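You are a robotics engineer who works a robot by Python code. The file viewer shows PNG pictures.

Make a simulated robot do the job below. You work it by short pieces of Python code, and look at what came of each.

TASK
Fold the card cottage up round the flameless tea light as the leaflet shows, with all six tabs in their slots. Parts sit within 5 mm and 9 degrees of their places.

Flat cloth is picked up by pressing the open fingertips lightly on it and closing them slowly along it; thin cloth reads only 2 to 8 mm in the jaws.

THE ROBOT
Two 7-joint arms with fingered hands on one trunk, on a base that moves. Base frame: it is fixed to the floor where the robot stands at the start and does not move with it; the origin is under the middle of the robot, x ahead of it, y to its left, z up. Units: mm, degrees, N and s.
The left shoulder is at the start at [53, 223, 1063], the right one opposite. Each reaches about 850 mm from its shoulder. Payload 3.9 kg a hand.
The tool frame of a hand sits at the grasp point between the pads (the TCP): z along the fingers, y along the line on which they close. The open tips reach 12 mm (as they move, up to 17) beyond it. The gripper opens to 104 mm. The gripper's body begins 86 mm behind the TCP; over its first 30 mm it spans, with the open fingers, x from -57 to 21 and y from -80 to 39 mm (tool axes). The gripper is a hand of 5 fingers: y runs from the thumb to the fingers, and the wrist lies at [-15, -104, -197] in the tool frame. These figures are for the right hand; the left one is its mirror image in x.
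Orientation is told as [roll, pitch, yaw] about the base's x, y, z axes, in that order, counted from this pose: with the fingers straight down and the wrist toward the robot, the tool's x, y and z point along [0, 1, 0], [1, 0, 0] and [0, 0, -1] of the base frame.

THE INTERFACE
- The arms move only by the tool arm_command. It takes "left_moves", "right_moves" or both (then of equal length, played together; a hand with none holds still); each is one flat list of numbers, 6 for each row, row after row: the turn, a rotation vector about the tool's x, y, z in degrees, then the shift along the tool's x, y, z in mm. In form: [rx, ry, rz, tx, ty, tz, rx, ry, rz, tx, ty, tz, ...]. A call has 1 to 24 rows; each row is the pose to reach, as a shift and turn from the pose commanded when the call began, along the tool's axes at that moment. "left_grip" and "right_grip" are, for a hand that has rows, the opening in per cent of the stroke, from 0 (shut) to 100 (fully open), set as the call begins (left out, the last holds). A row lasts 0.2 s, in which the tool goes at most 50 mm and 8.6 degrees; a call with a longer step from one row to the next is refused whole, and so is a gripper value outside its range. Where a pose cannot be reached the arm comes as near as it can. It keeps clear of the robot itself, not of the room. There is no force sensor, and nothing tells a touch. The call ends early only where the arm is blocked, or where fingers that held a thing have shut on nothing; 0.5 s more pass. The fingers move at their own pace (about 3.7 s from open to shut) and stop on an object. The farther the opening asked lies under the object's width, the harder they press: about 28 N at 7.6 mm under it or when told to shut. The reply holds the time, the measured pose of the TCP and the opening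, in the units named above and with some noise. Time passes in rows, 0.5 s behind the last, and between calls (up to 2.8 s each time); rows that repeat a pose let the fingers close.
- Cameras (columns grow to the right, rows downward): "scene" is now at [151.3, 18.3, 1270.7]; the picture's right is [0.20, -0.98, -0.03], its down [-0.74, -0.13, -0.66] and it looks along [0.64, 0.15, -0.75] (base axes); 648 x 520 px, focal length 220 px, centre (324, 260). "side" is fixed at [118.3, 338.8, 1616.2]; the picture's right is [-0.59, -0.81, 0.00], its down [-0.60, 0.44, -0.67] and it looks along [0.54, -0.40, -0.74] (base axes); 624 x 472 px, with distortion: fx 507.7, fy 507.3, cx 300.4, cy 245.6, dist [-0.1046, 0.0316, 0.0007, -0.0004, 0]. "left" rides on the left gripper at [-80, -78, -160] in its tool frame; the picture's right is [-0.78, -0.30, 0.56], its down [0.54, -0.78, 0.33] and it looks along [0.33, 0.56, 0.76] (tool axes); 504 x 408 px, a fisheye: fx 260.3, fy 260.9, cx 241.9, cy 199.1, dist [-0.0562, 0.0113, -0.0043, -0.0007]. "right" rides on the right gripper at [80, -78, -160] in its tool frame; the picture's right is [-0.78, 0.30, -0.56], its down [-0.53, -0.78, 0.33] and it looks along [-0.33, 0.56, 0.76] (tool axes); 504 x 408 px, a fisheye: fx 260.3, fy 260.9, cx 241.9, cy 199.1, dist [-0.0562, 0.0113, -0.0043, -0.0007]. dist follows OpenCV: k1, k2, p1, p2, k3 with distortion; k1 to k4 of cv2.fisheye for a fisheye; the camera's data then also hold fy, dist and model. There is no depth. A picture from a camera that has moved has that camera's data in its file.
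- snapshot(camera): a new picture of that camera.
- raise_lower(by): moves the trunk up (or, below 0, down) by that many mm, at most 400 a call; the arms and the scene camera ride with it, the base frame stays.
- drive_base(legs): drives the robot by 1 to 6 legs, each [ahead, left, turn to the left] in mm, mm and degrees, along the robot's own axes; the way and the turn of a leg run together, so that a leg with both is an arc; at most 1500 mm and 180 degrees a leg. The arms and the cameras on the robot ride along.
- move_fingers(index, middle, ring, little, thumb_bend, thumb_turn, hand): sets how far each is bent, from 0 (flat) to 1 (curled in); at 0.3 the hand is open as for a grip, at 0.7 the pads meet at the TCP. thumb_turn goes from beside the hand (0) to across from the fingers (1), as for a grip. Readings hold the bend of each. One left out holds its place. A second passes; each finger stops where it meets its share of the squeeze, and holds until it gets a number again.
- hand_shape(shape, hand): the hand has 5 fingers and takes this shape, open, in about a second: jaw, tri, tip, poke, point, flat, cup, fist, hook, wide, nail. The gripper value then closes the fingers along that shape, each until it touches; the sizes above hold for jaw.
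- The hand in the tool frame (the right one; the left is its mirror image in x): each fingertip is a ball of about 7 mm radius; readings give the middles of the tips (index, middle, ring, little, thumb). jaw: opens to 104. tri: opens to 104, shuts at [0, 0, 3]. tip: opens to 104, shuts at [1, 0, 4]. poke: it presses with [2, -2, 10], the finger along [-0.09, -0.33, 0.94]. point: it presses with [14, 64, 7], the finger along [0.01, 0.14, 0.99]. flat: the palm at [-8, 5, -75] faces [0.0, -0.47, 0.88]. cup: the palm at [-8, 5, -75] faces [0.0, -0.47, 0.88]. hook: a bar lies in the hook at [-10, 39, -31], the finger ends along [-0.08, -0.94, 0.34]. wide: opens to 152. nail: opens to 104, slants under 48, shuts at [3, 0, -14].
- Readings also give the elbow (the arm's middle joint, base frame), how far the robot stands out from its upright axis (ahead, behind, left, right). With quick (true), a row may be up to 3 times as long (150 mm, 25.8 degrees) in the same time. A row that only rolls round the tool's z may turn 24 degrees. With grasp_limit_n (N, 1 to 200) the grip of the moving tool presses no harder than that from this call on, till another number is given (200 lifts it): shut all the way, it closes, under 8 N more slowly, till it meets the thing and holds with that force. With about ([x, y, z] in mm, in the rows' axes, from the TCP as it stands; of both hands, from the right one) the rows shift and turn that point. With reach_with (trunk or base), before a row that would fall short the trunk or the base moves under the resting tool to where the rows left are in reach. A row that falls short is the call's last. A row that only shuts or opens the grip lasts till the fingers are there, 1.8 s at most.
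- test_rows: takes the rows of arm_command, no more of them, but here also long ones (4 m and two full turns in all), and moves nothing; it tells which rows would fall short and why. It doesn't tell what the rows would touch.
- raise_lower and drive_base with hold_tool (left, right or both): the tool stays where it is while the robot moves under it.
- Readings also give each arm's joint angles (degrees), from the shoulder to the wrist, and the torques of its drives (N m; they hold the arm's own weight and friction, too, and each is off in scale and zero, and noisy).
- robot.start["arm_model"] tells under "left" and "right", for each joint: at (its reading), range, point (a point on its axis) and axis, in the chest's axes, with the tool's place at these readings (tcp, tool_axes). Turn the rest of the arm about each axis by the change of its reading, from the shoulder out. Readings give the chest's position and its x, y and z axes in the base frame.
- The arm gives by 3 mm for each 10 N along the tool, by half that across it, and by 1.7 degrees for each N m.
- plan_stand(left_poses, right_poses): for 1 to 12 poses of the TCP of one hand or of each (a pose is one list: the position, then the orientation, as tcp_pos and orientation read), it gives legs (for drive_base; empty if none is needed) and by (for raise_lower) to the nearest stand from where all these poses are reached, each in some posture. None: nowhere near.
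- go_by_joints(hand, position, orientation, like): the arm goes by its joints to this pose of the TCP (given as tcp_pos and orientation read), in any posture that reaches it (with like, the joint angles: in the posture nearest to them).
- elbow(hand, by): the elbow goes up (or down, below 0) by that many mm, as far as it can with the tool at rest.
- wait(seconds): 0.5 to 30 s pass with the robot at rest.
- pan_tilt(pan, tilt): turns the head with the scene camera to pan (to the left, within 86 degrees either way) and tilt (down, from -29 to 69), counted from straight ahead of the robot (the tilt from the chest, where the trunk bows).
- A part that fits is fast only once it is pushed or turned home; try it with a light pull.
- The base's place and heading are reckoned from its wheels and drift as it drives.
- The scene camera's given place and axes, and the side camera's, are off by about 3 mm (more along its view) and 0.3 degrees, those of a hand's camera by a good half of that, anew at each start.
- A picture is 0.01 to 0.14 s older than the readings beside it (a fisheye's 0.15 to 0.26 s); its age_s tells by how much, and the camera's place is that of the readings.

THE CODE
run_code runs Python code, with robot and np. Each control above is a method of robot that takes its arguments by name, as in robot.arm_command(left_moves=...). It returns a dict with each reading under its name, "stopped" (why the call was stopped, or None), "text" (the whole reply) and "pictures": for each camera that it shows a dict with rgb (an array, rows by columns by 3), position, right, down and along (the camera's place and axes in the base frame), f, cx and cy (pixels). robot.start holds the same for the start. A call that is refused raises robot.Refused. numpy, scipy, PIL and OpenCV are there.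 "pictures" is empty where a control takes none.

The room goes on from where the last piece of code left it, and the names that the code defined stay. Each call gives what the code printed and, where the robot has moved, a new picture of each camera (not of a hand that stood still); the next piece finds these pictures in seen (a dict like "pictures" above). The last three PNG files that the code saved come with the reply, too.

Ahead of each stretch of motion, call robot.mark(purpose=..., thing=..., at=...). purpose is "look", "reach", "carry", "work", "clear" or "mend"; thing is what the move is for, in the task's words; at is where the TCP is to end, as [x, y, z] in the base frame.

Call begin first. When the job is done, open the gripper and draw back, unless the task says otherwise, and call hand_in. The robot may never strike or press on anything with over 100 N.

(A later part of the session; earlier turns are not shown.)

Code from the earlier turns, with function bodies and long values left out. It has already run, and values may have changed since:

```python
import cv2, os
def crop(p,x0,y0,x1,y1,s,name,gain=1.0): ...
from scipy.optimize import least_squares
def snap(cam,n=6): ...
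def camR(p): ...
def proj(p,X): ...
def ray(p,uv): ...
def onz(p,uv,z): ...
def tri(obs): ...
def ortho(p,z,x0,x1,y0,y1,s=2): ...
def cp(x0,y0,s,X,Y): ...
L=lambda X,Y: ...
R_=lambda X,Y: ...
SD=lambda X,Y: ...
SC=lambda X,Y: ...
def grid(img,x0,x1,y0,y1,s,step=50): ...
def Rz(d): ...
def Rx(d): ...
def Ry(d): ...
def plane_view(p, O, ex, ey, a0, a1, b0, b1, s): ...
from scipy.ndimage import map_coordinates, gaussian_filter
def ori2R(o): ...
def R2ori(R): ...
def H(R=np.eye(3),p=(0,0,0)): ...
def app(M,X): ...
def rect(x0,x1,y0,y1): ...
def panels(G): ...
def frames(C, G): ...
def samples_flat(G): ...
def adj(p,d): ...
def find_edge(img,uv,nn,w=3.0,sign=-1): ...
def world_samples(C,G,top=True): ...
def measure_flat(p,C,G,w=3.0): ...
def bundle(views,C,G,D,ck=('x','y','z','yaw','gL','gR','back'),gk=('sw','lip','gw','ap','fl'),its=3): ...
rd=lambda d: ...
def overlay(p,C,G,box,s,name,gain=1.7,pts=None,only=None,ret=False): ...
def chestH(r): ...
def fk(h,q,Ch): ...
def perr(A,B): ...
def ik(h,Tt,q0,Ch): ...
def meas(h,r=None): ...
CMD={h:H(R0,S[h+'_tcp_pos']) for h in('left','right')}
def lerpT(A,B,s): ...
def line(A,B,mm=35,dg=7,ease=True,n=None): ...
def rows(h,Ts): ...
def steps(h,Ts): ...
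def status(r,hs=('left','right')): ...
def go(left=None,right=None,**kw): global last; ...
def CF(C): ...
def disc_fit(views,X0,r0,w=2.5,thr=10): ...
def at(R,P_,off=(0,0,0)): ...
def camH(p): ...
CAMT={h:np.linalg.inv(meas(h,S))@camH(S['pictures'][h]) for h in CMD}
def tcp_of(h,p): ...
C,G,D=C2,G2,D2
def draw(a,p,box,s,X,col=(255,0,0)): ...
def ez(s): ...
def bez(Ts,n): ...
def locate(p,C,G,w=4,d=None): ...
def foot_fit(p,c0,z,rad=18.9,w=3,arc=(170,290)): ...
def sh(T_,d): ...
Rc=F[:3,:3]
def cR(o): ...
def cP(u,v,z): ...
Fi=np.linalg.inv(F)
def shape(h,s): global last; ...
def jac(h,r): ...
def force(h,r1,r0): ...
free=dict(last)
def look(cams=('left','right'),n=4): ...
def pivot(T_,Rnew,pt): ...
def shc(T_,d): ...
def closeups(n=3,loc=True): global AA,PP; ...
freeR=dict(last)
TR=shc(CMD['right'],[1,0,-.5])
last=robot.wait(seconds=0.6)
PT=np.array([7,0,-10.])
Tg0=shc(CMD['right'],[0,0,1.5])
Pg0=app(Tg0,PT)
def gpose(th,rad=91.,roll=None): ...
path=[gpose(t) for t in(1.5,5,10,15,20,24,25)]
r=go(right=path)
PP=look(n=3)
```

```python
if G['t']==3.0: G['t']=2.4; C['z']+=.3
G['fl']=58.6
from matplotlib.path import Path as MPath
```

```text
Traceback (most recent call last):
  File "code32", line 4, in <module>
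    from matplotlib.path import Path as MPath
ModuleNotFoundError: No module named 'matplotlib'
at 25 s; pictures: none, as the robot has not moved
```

```python
print(G['t'],C['z'])
PK=['floor','gL','gR','back','r1','r2','front']
def build_samples(G):
    PN=panels(G); out=[]; masks={}
    for ki,k in enumerate(PK):
        o,fl,holes=PN[k]
        m=np.zeros((800,800),np.uint8); f=lambda poly:np.round((np.array(poly)+[70,70])*4).astype(np.int32)
        cv2.fillPoly(m,[f(o)],1); masks[k]=m
        edges=[(o[i],o[(i+1)%len(o)],1) for i in range(len(o)) if fl[i]]
        if k=='floor': edges+=[((-G['lip'],-G['b']),(-44,-G['b']),1),((-44,G['b']),(-G['lip'],G['b']),1)]
        if k in('gL','gR'): h=holes[0]; edges+=[(h[i],h[(i+1)%6],-1) for i in range(6)]
        for A,B,sg in edges:
            A=np.array(A);B=np.array(B);Ln=np.linalg.norm(B-A)
            if Ln<7.5: continue
            d=(B-A)/Ln; n=np.array([d[1],-d[0]])*sg; nn=max(1,int((Ln-5)/3.5)+1)
            for s in (np.linspace(3,Ln-3,nn) if nn>1 else [Ln/2]):
                q=A+d*s
                if k in('gL','gR') and q[0]<16: continue
                out.append((ki,*q,*n))
    return np.array(out),masks
SMP,MASKS=build_samples(G)
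def geo(C,campos):
    Fr=frames(C,G); M=np.array([Fr[k] for k in PK])[SMP[:,0].astype(int)]
    sg=np.sign(((np.array(campos)-M[:,:3,3])*M[:,:3,2]).sum(1))
    X=M[:,:3,3]+M[:,:3,0]*SMP[:,1:2]+M[:,:3,1]*SMP[:,2:3]+M[:,:3,2]*(sg*G['t']/2)[:,None]
    return X,M[:,:3,0]*SMP[:,3:4]+M[:,:3,1]*SMP[:,4:5],M[:,:3,2],Fr
def hidden(X,o,Fr,own=None):
    hid=np.zeros(len(X),bool)
    for ki,k in enumerate(PK):
        Mi=np.linalg.inv(Fr[k]); a=app(Mi,o); b=app(Mi,X); s=a[2]/(a[2]-b[:,2]+1e-9); q=a+(b-a)*s[:,None]
        ij=np.clip(np.round((q[:,:2]+70)*4),0,799).astype(int)
        hh=(s>0)&(s<.995)&(MASKS[k][ij[:,1],ij[:,0]]>0)
        if own is not None: hh&=own!=ki
        hid|=hh
    return hid
def measure(p,C,w):
    o=np.array(p['position']); X,N,Z,Fr=geo(C,o); Tn=np.cross(Z,N)
    uv=proj(p,X); tt=proj(p,X+Tn)-uv; tt/=np.linalg.norm(tt,axis=1)[:,None]+1e-9; nn=np.c_[tt[:,1],-tt[:,0]]
    nn*=np.sign(((proj(p,X+N)-uv)*nn).sum(1))[:,None]
    V=(o-X); V/=np.linalg.norm(V,axis=1)[:,None]
    Hh,Ww=p['rgb'].shape[:2]
    vis=~hidden(X,o,Fr,SMP[:,0])&(np.abs((V*Z).sum(1))>.12)&(uv[:,0]>5)&(uv[:,1]>5)&(uv[:,0]<Ww-5)&(uv[:,1]<Hh-5)&((X-o)@camR(p)[2]>0)
    img=gaussian_filter(p['rgb'][...,0].astype(float),.6)
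    s=np.arange(-w,w+.01,.1 if w<3 else .25); Q=uv[:,None,:]+s[None,:,None]*nn[:,None,:]; n_=nn[:,None,:]
    f=lambda im,Q,od=3:map_coordinates(im,[Q[...,1],Q[...,0]],order=od,mode='nearest')
    g=np.abs(f(img,Q+.5*n_)-f(img,Q-.5*n_))
    ci=[f(p['rgb'][...,c].astype(float),Q-2*n_,1) for c in range(3)]
    brown=(ci[0]>1.17*ci[1])&(ci[0]>1.6*ci[2])&(ci[0]>22)
    i=(g*brown).argmax(1); ar=np.arange(len(i)); i1=np.clip(i,1,len(s)-2)
    ok=vis&brown[ar,i]&(i==i1)&(g[ar,i]>3.5)&(g[ar,i]>=g[ar,i1-1])&(g[ar,i]>=g[ar,i1+1])
    return uv+s[i][:,None]*nn,nn,ok
D['right']=np.array([2.7,-0.1,-3.6,.07,.08,.06]); D['left']=np.array([-2,0,.8,0,-.15,.03])
SIG={'left':[1.5,1.5,1.5,.15,.15,.15],'right':[1.5,1.5,1.5,.15,.15,.15],'side':[.15,.15,.15,.005,.005,.005],'scene':[1.5,1.5,1.5,.15,.15,.15]}
def fit(PP,C,keys,ws=(7,5,3,2),psd=None):
    cams=list(PP); E=np.zeros((len(cams),6)); C0=dict(C); nk=len(keys)
    sd=np.array([(psd or {}).get(k,15.) for k in keys])
    for w in ws:
        M=[measure(adj(PP[c],D[c]+E[i]),C,w if c in CMD else max(2,w*.65)) for i,c in enumerate(cams)]
        def res(x):
            C2=dict(C); C2.update(zip(keys,x[:nk])); E=x[nk:].reshape(-1,6); r=[]
            for i,c in enumerate(cams):
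                p=adj(PP[c],D[c]+E[i]); m,nn,ok=M[i]; e=(((proj(p,geo(C2,p['position'])[0])-m)*nn).sum(1))[ok]
                sc=max(.35,w/6); r.append(np.sign(e)*sc*np.sqrt(np.log1p((e/sc)**2))/.5); r.append(E[i]/SIG[c])
            return np.concatenate(r+[(x[:nk]-[C0[k] for k in keys])/sd])
        s=least_squares(res,np.r_[[C[k] for k in keys],E.ravel()],max_nfev=25)
        C=dict(C); C.update(zip(keys,s.x[:nk])); E=s.x[nk:].reshape(-1,6)
    AA={c:adj(PP[c],D[c]+E[i]) for i,c in enumerate(cams)}
    cov=np.linalg.pinv(s.jac.T@s.jac)
    print({k:(round(float(C[k]),1),round(float(np.sqrt(cov[i,i])),1)) for i,k in enumerate(keys)},{c:int(M[i][2].sum()) for i,c in enumerate(cams)},'rms',round(np.sqrt(np.mean(s.fun**2))*.5,2))
    return C,AA
def show(AA,C,cams=None,pad=25,pts=None,gain=2.2,size=1000,model=True):
    Fr=frames(C,G); X=np.concatenate([app(Fr[k],np.c_[np.array(v[0]),np.zeros(len(v[0]))]) for k,v in panels(G).items()])
    for c,n in zip(cams or list(AA),'abc'):
        uv=proj(AA[c],X); Hh,Ww=AA[c]['rgb'].shape[:2]
        b=[int(max(0,uv[:,0].min()-pad)),int(max(0,uv[:,1].min()-pad)),int(min(Ww,uv[:,0].max()+pad)),int(min(Hh,uv[:,1].max()+pad))]
        overlay(AA[c],C if model else None,G,b,size/max(b[2]-b[0],b[3]-b[1]),n+'.png',gain,pts=pts)
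PP['side']=snap('side',3)
C['gR']=23; C['yaw']=-6.3
Cn,AA=fit(PP,C,['x','y','yaw','gR','roll'])
show(AA,Cn)
def handH(h): return camH(AA[h])@np.linalg.inv(CAMT[h])
for h in CMD: print(h,perr(handH(h),CMD[h]))
Fi=np.linalg.inv(CF(Cn))
for nm,a,b in[('idx tip',(865,590),(402,322)),('thumb tip',(838,695),(460,302))]:
    X,e=tri([(AA['right'],cp(0,60,3.5,*a)),(AA['left'],cp(220,50,5,*b))]); print(nm,app(Fi,X),app(np.linalg.inv(frames(Cn,G)['gR']),X),app(np.linalg.inv(handH('right')),X),e)
```

```text
2.4 785.5705703246085
Traceback (most recent call last):
  File "code33", line 80, in <module>
    Cn,AA=fit(PP,C,['x','y','yaw','gR','roll'])
          ~~~^^^^^^^^^^^^^^^^^^^^^^^^^^^^^^^^^^
  File "code33", line 66, in fit
    s=least_squares(res,np.r_[[C[k] for k in keys],E.ravel()],max_nfev=25)
                               ~^^^
KeyError: 'roll'
at 25 s; pictures: none, as the robot has not moved
```

```python
C['roll']=0.;C['pitch']=0.
Cn,AA=fit(PP,C,['x','y','yaw','gR','roll'])
show(AA,Cn)
def handH(h): return camH(AA[h])@np.linalg.inv(CAMT[h])
for h in CMD: print(h,perr(handH(h),CMD[h]))
Fi=np.linalg.inv(CF(Cn))
for nm,a,b in[('idx tip',(865,590),(402,322)),('thumb tip',(838,695),(460,302))]:
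    X,e=tri([(AA['right'],cp(0,60,3.5,*a)),(AA['left'],cp(220,50,5,*b))]); print(nm,app(Fi,X),app(np.linalg.inv(frames(Cn,G)['gR']),X),app(np.linalg.inv(handH('right')),X),e)
```

```text
{'x': (566.4, 0.2), 'y': (58.8, 0.2), 'yaw': (-6.6, 0.0), 'gR': (22.5, 0.2), 'roll': (0.1, 0.1)} {'left': 156, 'right': 226, 'side': 266} rms 0.18
left [ 1.55  1.15  8.32 -0.14 -0.29 -0.11]
right [-2.13 -4.19  3.94 -0.01  0.14 -0.23]
idx tip [  11.38 -133.58   43.02] [99.05 11.38  5.66] [  5.81   7.54 -15.05] [array([-0.1, -0.2]), array([ 0.1, -0.1])]
thumb tip [ -11.8  -133.87   43.74] [ 99.6  -11.8    6.21] [  5.09 -15.63 -15.63] [array([-1.1, -1.2]), array([ 0.6, -0.9])]
at 25 s; pictures: a.png, b.png, c.png
```

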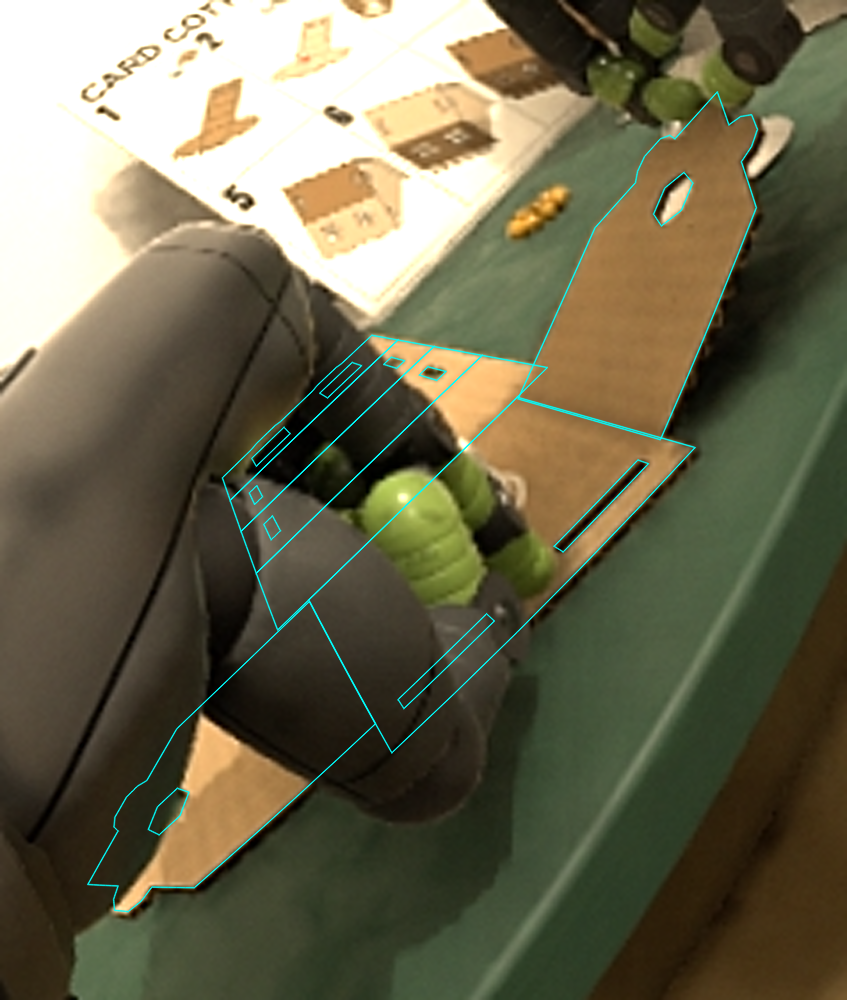

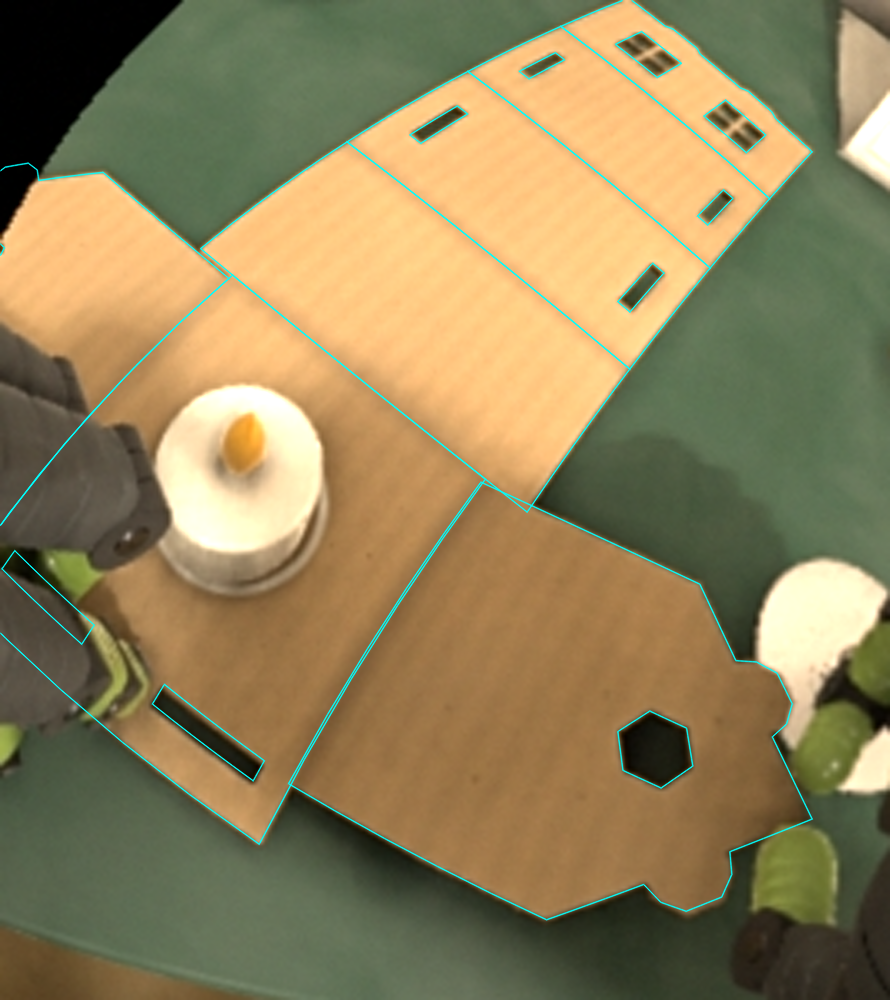

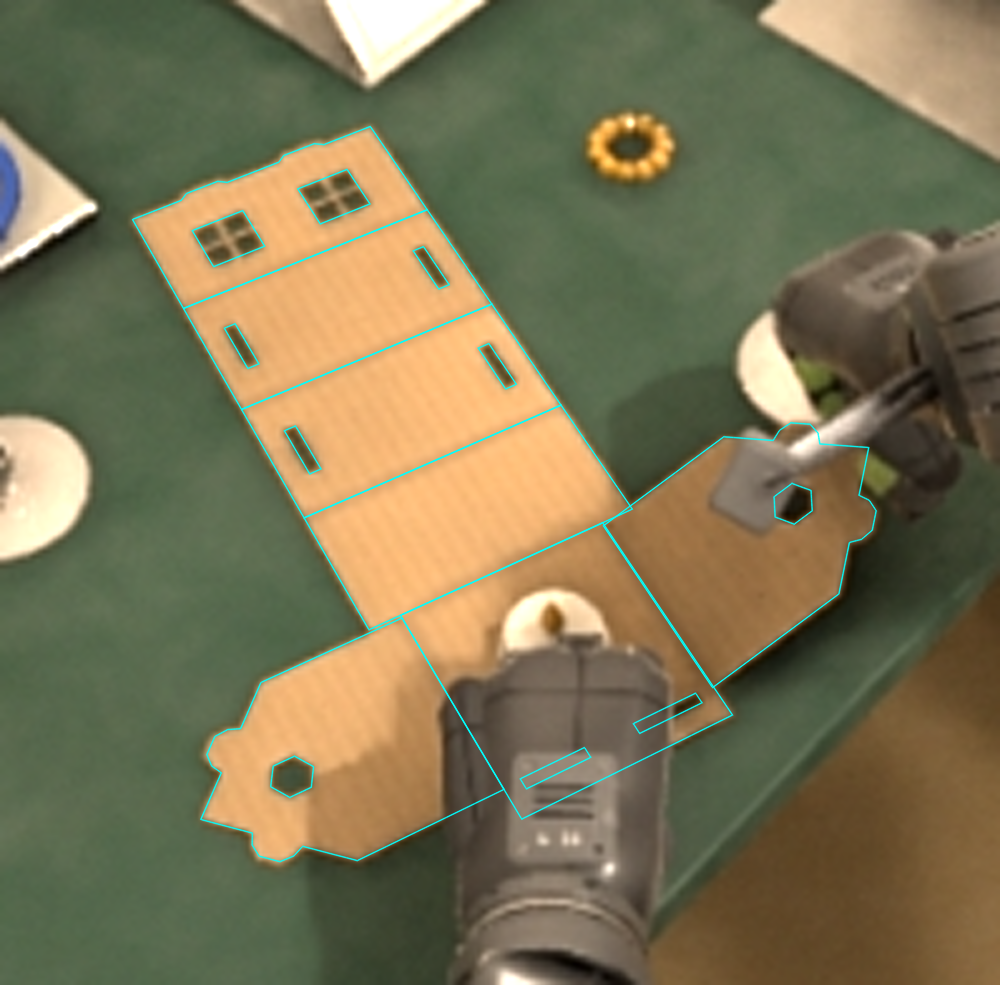

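```python
C=Cn; C['roll']=0.; Rc=CF(C)[:3,:3]
Hh_=handH('right'); PT=np.array([5.4+4.5,-4,-15.3+6.5]); c0=app(Fi@Hh_,PT); print(c0)
offR=CMD['right'][:3,3]-Hh_[:3,3]
rad0=np.hypot(c0[1]+G['b'],c0[2]); th0=np.degrees(np.arctan2(c0[2],-c0[1]-G['b'])); print(rad0,th0)
def gpose(th,rad,roll):
    t=np.radians(th); return sh(at(cR([roll,0,-.6]),cP(c0[0],-G['b']-rad*np.cos(t),rad*np.sin(t)),PT),offR)
ss=ez(np.arange(1,9)/8)
path=[gpose(th0+(62-th0)*s,rad0-1.0*min(1,3*s),-7.5-4.5*s) for s in ss]; print(steps('right',path))
r=go(right=path,left=[sh(CMD['left'],[0,0,-1])],grasp_limit_n=2)
print('F',force('left',r,free),force('right',r,freeR))
PP=look(('left','right','side'),3); C['gR']=61
Cn,AA=fit(PP,C,['x','y','yaw','gR','roll']); show(AA,Cn,['left','right'])
```

```text
[  -0.13 -130.17   36.32]
93.32647678383316 22.899839183480445
(8, np.float64(10.9), np.float64(0.8))
t 26.9 stopped None
left tcp [520.6, 64.9, 788.9] [-0.1, -35.2, -37.2] err [-3.26 -0.06  3.73 -0.19 -0.11  0.01] open 0.0
   q [33.2, 39.5, -43.0, 117.5, 22.2, -34.8, 25.0] tau [9.7, 3.43, 3.21, 3.58, -0.03, 0.47, -0.08]
   bend [0.71, 0.93, 0.95, 0.96, 1.0, 1.0] tips [[-1.5, 2.2, 3.1], [8.5, -4.1, -47.2], [25.0, -7.2, -55.6], [37.2, -8.8, -61.0], [-5.7, -3.6, -40.9]]
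right tcp [556.8, -36.3, 859.2] [-11.9, -0.1, -7.4] err [-4.01 -0.44  2.6   0.09 -0.11 -0.16] open 9.8
   q [98.3, 15.3, -90.7, 93.5, -128.7, 96.1, -100.2] tau [12.71, -2.38, 5.43, 0.87, -0.33, -0.14, 0.16]
   bend [0.74, 0.96, 0.97, 0.98, 0.5, 1.0] tips [[2.8, 10.2, -13.6], [-9.2, -4.4, -51.4], [-24.7, -7.1, -59.0], [-36.8, -7.5, -64.9], [3.0, -13.5, -15.7]]
F [-2.61  4.02  4.69] [ 1.59 -1.34  1.53]
{'x': (566.3, 0.2), 'y': (59.3, 0.2), 'yaw': (-6.4, 0.0), 'gR': (62.3, 0.2), 'roll': (0.2, 0.1)} {'left': 146, 'right': 252, 'side': 246} rms 0.18
at 27 s; pictures: scene, right, side, a.png, b.png
```

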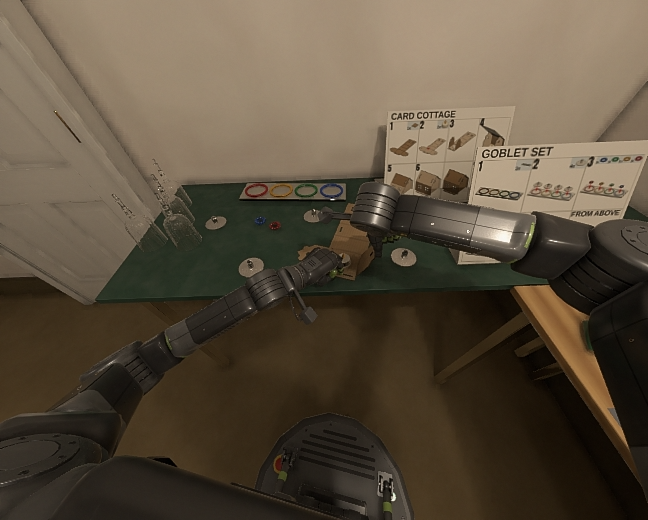

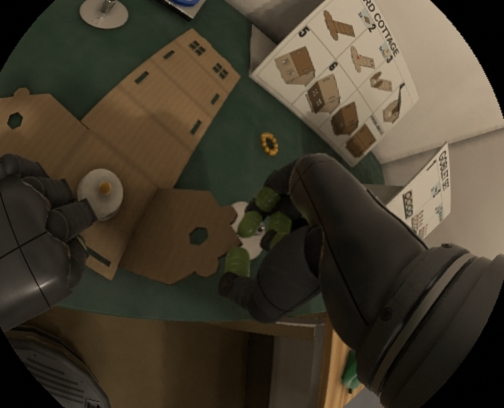

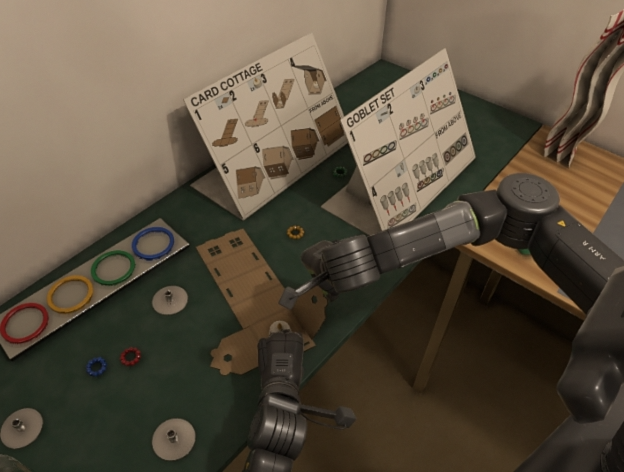

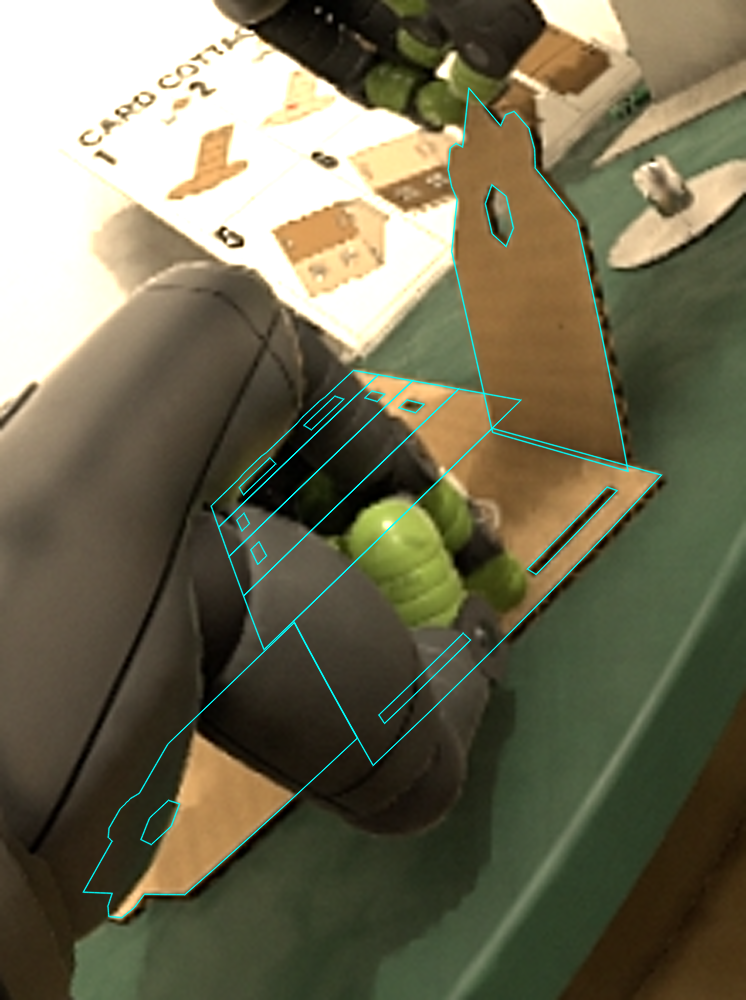

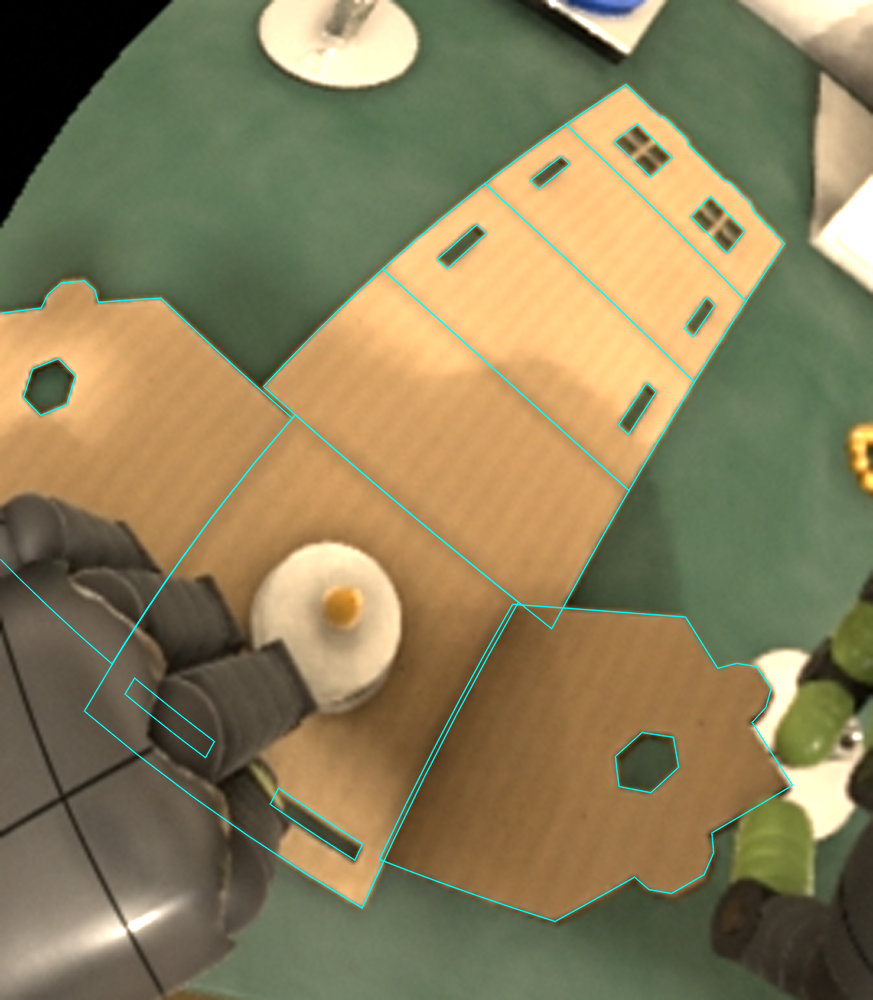

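```python
C=Cn; C['roll']=0.; Rc=CF(C)[:3,:3]; Fi=np.linalg.inv(CF(C))
print(app(Fi@handH('right'),PT), perr(handH('right'),CMD['right']))
ss=ez(np.arange(1,9)/8)
path=[gpose(62+(106-62)*s,rad0-1.0-.7*s,-12-3*s) for s in ss]; print(steps('right',path))
print(robot.test_rows(right_moves=rows('right',path))['text'])
r=go(right=path)
print('F',force('left',r,free),force('right',r,freeR))
PP=look(('left','right','side'),2); C['gR']=106
Cn,AA=fit(PP,C,['x','y','yaw','gR','roll']); show(AA,Cn,['left','right'])
print(app(np.linalg.inv(frames(Cn,G)['gR'])@handH('right'),PT))
```

```text
[ -0.12 -86.71  83.52] [-1.82 -2.98  5.95 -0.07 -0.03 -0.21]
(8, np.float64(12.2), np.float64(0.5))
every row is in reach
right fingertips at the last pose, as now bent (base frame): [[578.0, 37.0, 877.0], [563.0, 37.0, 916.0], [558.0, 24.0, 928.0], [556.0, 14.0, 937.0], [554.0, 40.0, 879.0]]
t 28.8 stopped None
left tcp [520.5, 64.9, 789.1] [-0.2, -35.4, -37.2] err [-3.36 -0.06  3.93 -0.37 -0.22 -0.05] open 0.0
   q [33.2, 39.4, -43.0, 117.6, 22.2, -34.8, 25.0] tau [9.91, 4.02, 3.34, 3.34, -0.09, 0.11, -0.14]
   bend [0.71, 0.93, 0.95, 0.96, 1.0, 1.0] tips [[-1.8, 0.4, 2.6], [8.5, -4.1, -47.2], [25.0, -7.2, -55.6], [37.2, -8.8, -61.0], [-5.7, -3.6, -40.9]]
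right tcp [566.8, 33.7, 867.0] [-15.1, -0.2, -7.1] err [-1.89  1.29  3.23 -0.12 -0.19 -0.12] open 10.2
   q [99.8, 1.3, -91.7, 79.1, -127.4, 97.6, -102.3] tau [13.1, -0.82, 4.82, 0.39, -0.37, 0.3, 0.11]
   bend [0.74, 0.96, 0.97, 0.98, 0.5, 1.0] tips [[2.8, 10.2, -13.6], [-9.2, -4.4, -51.4], [-24.7, -7.1, -59.0], [-36.8, -7.5, -64.9], [3.0, -13.5, -15.7]]
F [-1.41  1.95  4.75] [1.53 1.03 1.94]
{'x': (566.3, 0.3), 'y': (59.1, 0.3), 'yaw': (-6.6, 0.1), 'gR': (105.0, 0.2), 'roll': (-0.0, 0.1)} {'left': 105, 'right': 260, 'side': 177} rms 0.2
[94.1   0.49  1.93]
at 29 s; pictures: scene, right, side, a.png, b.png
```

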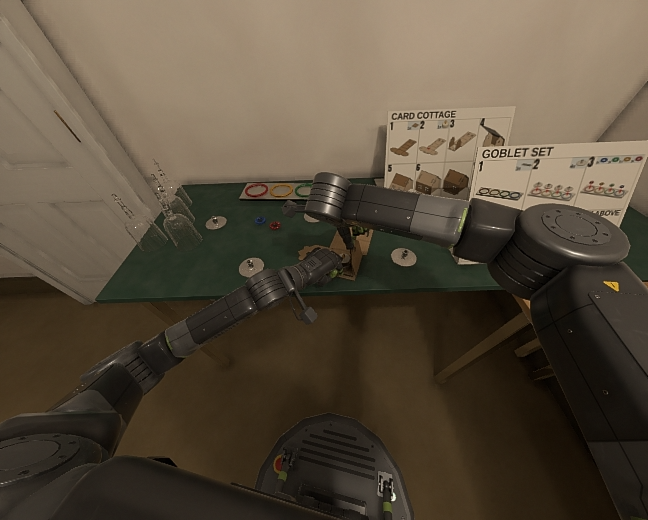

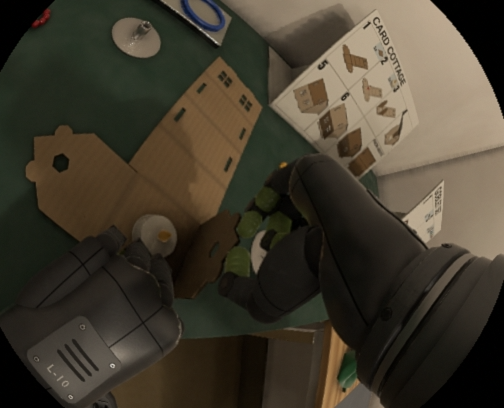

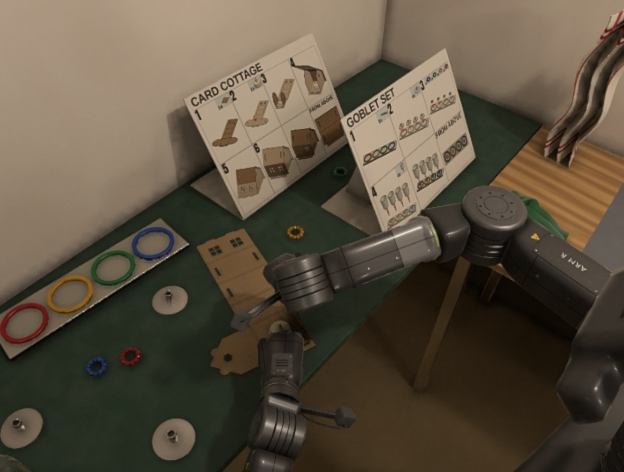

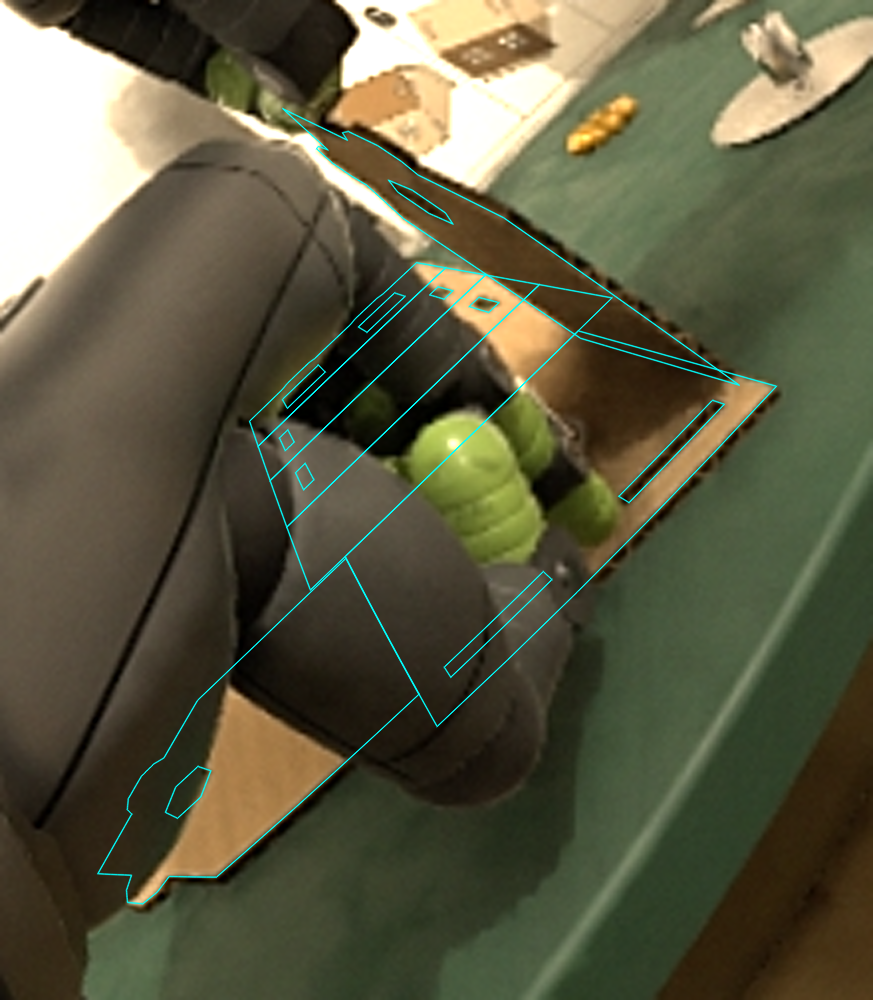

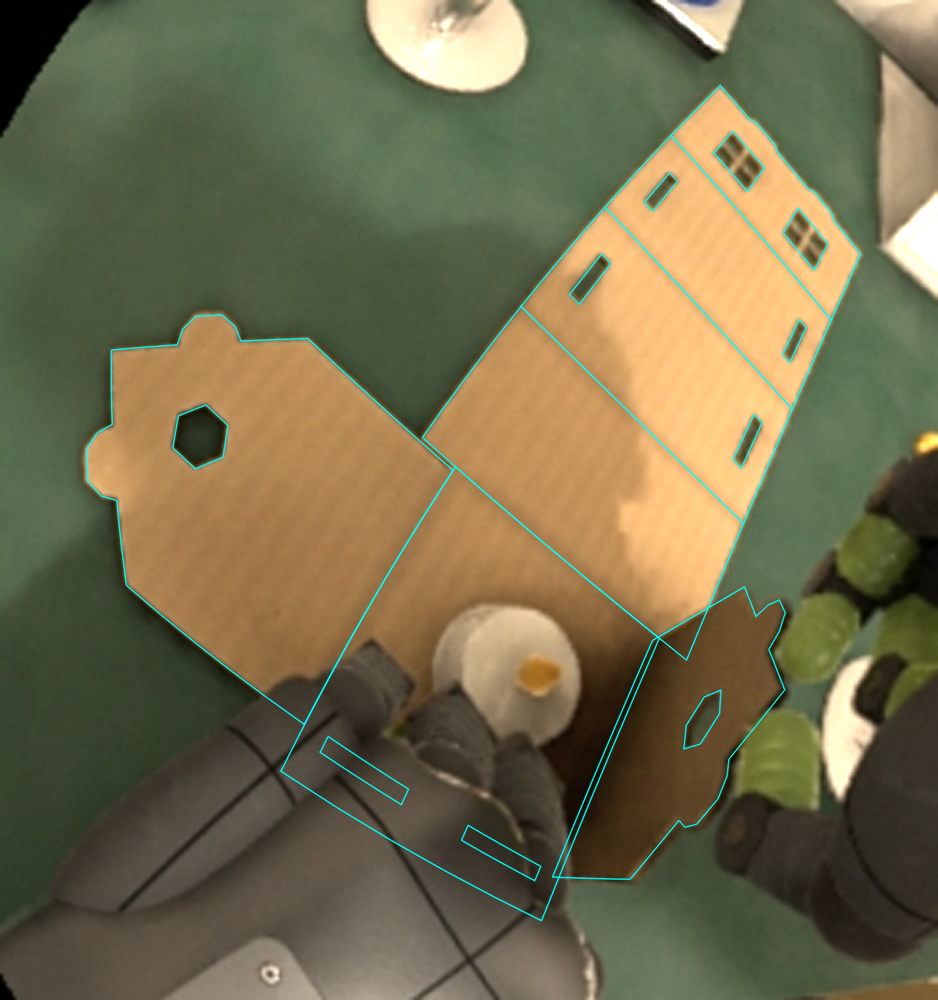

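```python
C=Cn; C['roll']=0.
robot.mark(purpose='clear',thing='card cottage: right gable',at=[float(x) for x in CMD['right'][:3,3]+[0,0,6]])
A=CMD['right'].copy()
r=go(right=[A,sh(A,[0,0,1.5]),sh(A,[0,0,5]),sh(A,[0,0,6])],right_grip=26)
PP=look(('left','right','side'),2)
def scan(PP,C,key,vals,w=3):
    sc=[]
    for v in vals:
        C2=dict(C); C2[key]=v; s_=0
        for c in PP:
            p=adj(PP[c],D[c]); m,nn,ok=measure(p,C2,w); s_+=ok[SMP[:,0]>=PK.index(key) if key not in('gL','gR') else SMP[:,0]==PK.index(key)].sum()
        sc.append(int(s_))
    print(list(zip(vals,sc))); return vals[int(np.argmax(sc))]
C['gR']=scan(PP,C,'gR',list(range(0,110,4)))
Cn,AA=fit(PP,C,['x','y','yaw','gR']); show(AA,Cn,['left','right'])
```

```text
t 30.8 stopped None
left tcp [520.6, 64.7, 789.1] [-0.2, -35.4, -37.2] err [-3.26 -0.26  3.93 -0.37 -0.22 -0.05] open 0.0
   q [33.2, 39.4, -43.0, 117.5, 22.2, -34.8, 25.0] tau [9.82, 4.01, 3.13, 3.38, -0.08, 0.15, -0.13]
   bend [0.71, 0.93, 0.95, 0.96, 1.0, 1.0] tips [[-1.8, 0.4, 2.6], [8.5, -4.1, -47.2], [25.0, -7.2, -55.6], [37.2, -8.8, -61.0], [-5.7, -3.6, -40.9]]
right tcp [565.3, 33.4, 869.7] [-15.1, -0.2, -7.1] err [-3.39  0.99 -0.07 -0.12 -0.19 -0.12] open 27.1
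   q [100.2, 1.3, -91.5, 79.2, -127.0, 97.9, -102.5] tau [14.44, -0.84, 5.52, -0.32, -0.87, 0.26, 0.12]
   bend [0.71, 0.93, 0.95, 0.96, 0.5, 1.0] tips [[2.6, 21.0, -14.9], [-9.0, -4.4, -46.9], [-24.5, -6.4, -56.6], [-35.8, -8.2, -61.9], [2.5, -20.6, -14.7]]
[(0, 12), (4, 10), (8, 12), (12, 9), (16, 14), (20, 15), (24, 19), (28, 25), (32, 30), (36, 33), (40, 36), (44, 59), (48, 91), (52, 111), (56, 71), (60, 53), (64, 45), (68, 39), (72, 31), (76, 25), (80, 21), (84, 23), (88, 26), (92, 18), (96, 21), (100, 25), (104, 9), (108, 5)]
{'x': (566.3, 0.2), 'y': (59.1, 0.3), 'yaw': (-6.6, 0.1), 'gR': (51.6, 0.2)} {'left': 149, 'right': 248, 'side': 196} rms 0.18
at 31 s; pictures: scene, right, side, a.png, b.png
```

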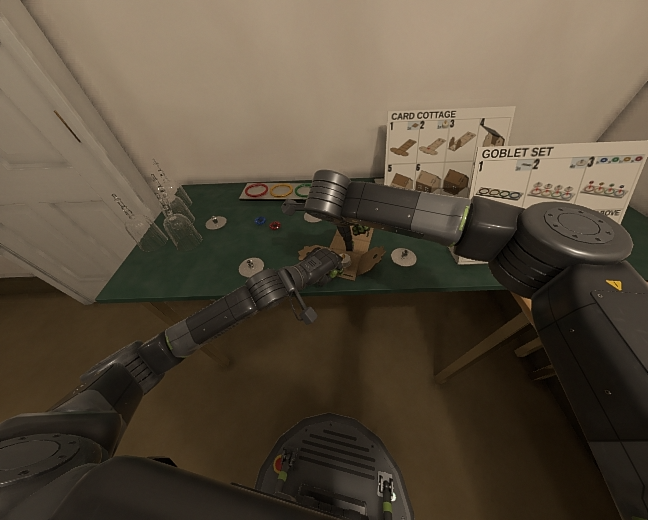

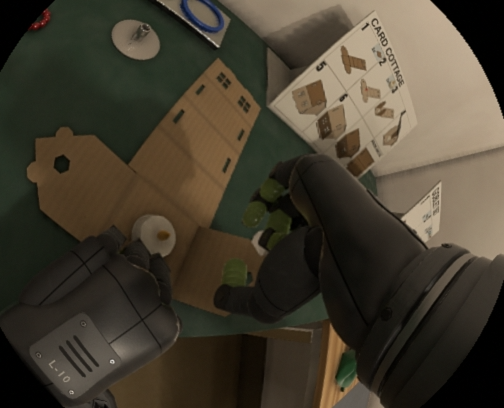

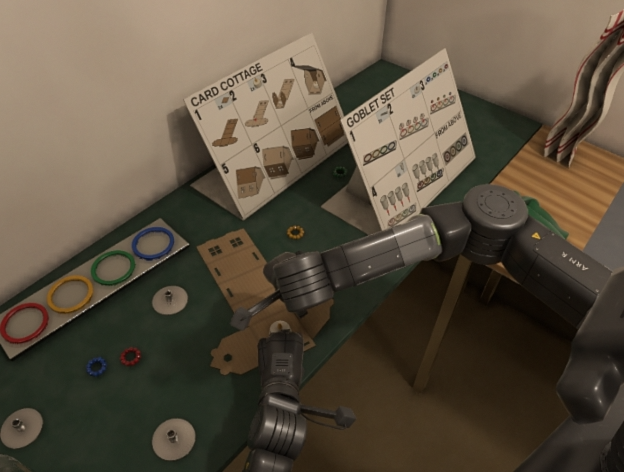

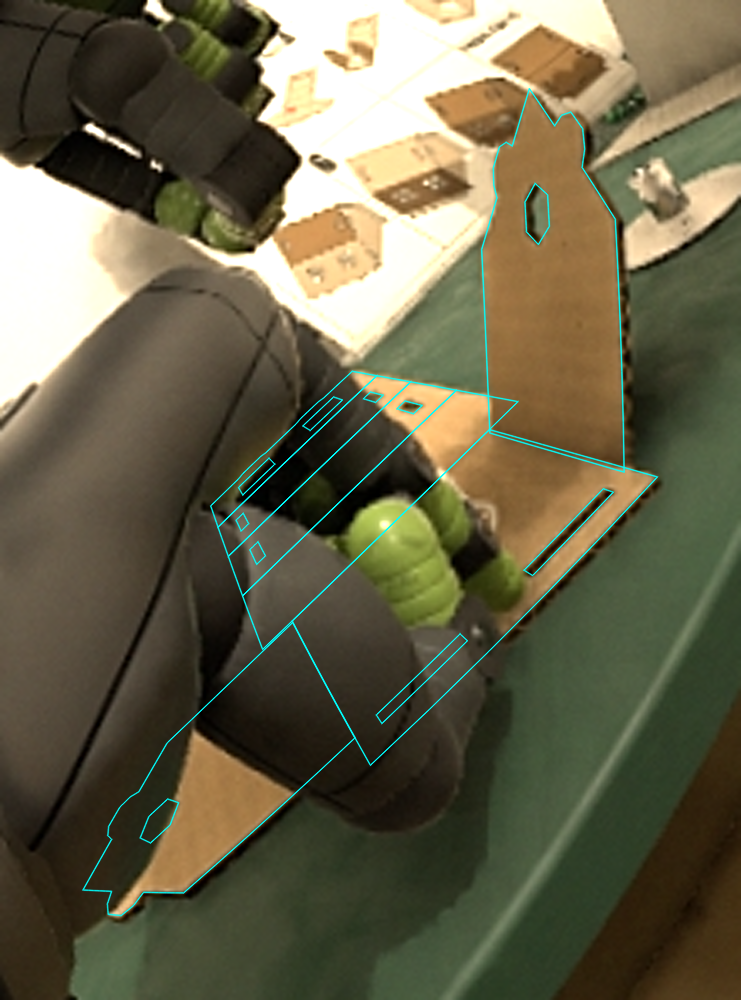

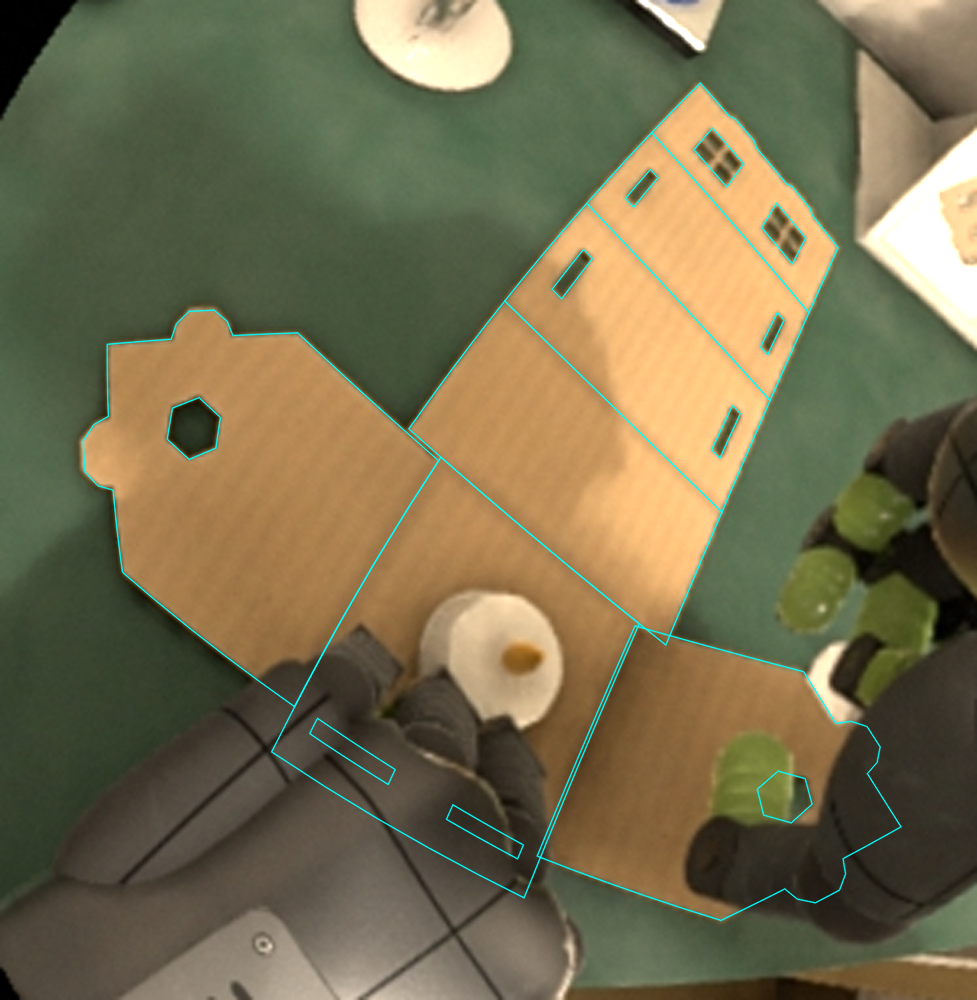

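```python
C=Cn; C['roll']=0.; Rc=CF(C)[:3,:3]; Fi=np.linalg.inv(CF(C))
def axes(y,z):
    z=np.array(z,float); z/=np.linalg.norm(z); y=np.array(y,float); y-=z*(y@z); y/=np.linalg.norm(y); return Rc@np.c_[np.cross(y,z),y,z]
def shake(h,phi,yaw=0):
    p=np.radians(phi); return Rz(yaw)@axes([0,-1 if h=='right' else 1,0],[np.cos(p),0,-np.sin(p)])
Ch=chestH(last)
def track(h,Ts,base=(0,0,0),q=None,T0=None,n=6):
    Cb=H(Rz(base[2]),(base[0],base[1],base[3] if len(base)>3 else 0))@Ch; q=np.array(last[h+'_joint angles']) if q is None else q
    T0=fk(h,q,Cb)[0]; out=[]
    for T_ in Ts:
        for s in np.arange(1,n+1)/n: q,e=ik(h,lerpT(T0,T_,s),q,Cb)
        T0=T_; pts=fk(h,q,Cb)[1]; print(h,base,q.round(),round(e,1),'elbow',pts[3].round(),'wrist',pts[5].round())
    return q
for base in[(0,0,0),(130,0,0),(130,100,0),(110,150,-12)]:
    track('right',[H(shake('right',25),cP(-14,0,42))],base)
    track('left',[H(cR([0,0,-45]),cP(284,54,-8)),H(cR([-60,0,0]),cP(120,45,20))],base)
    track('left',[H(shake('left',25),cP(-14,0,42))],base)
def pose6(T_): return [round(float(x),1) for x in np.r_[T_[:3,3],R2ori(T_[:3,:3])]]
print(robot.plan_stand(left_poses=[pose6(H(cR([0,0,-45]),cP(284,54,-8)))])['text'])
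print(robot.plan_stand(left_poses=[pose6(H(cR([0,0,-45]),cP(284,54,-8))),pose6(H(cR([0,0,0]),cP(0,140,-8)))],right_poses=[pose6(H(shake('right',25),cP(-14,0,42)))])['text'])
print(robot.plan_stand(right_poses=[pose6(H(shake('right',25),cP(-14,0,42)))])['text'])
print(robot.plan_stand(left_poses=[pose6(H(shake('left',25),cP(-14,0,42)))])['text'])
```

```text
right (0, 0, 0) [  96.  -23. -122.   66. -127.  114.   30.] 0.0 elbow [ 347.  -79. 1041.] wrist [380. 186. 897.]
left (0, 0, 0) [ 86.  -3. -45.   7.  73. -39. -56.] 84.3 elbow [ 375.  193. 1009.] wrist [673. 165. 958.]
left (0, 0, 0) [ 81.   7. -16.   2.  90. -66. -24.] 29.8 elbow [369. 256. 981.] wrist [652. 293. 880.]
left (0, 0, 0) [ 25.  -8. -40. 103. -61. -89. 131.] 0.0 elbow [160. 163. 759.] wrist [356. -22. 897.]
right (130, 0, 0) [ 106.  -23. -121.   96. -107.  115.   55.] 27.9 elbow [ 476.  -79. 1094.] wrist [387. 155. 924.]
left (130, 0, 0) [ 85.   3. -54.  21.  78. -60. -45.] 0.0 elbow [504. 226. 996.] wrist [801. 171. 975.]
left (130, 0, 0) [ 42.  38. -36.  93.  85. -42.  32.] 0.0 elbow [340. 417. 851.] wrist [607. 279. 891.]
left (130, 0, 0) [  4.  -9. -49. 122. -78. -90. 127.] 0.0 elbow [167. 158. 742.] wrist [356. -22. 897.]
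right (130, 100, 0) [ 112.  -21. -131.  108. -101.  112.   68.] 0.0 elbow [ 479.    6. 1121.] wrist [380. 186. 897.]
left (130, 100, 0) [ 88. -11. -54.   7.  76. -53. -44.] 7.7 elbow [ 498.  245. 1017.] wrist [789. 173. 973.]
left (130, 100, 0) [ 77.  -1. -58.   2. 133. -77. -26.] 107.9 elbow [491. 301. 953.] wrist [771. 304. 837.]
left (130, 100, 0) [  13.  -18.  -60.  104.  -80. -101.  135.] 0.0 elbow [215. 207. 758.] wrist [356. -22. 897.]
right (110, 150, -12) [ 110.  -19. -130.  106. -115.  112.   57.] 0.0 elbow [ 435.  -21. 1113.] wrist [380. 186. 897.]
left (110, 150, -12) [ 85.   2. -52.  19.  69. -56. -33.] 0.0 elbow [521. 285. 998.] wrist [801. 171. 975.]
left (110, 150, -12) [ 37.  29. -30.  99.  55. -43.  55.] 0.0 elbow [388. 474. 815.] wrist [607. 279. 891.]
left (110, 150, -12) [  17.  -19.  -52.   99.  -81. -106.  138.] 0.0 elbow [239. 225. 765.] wrist [356. -22. 897.]
legs: [[225.0, 0.0, 0.0]]
by: -100.0
legs: [[150.0, 225.0, 0.0], [0.0, 0.0, -15.0]]
by: -100.0
legs: [[0.0, 0.0, 15.0]]
by: 0.0
legs: [[-75.0, 0.0, 0.0]]
by: 0.0
at 31 s; pictures: scene, side
```

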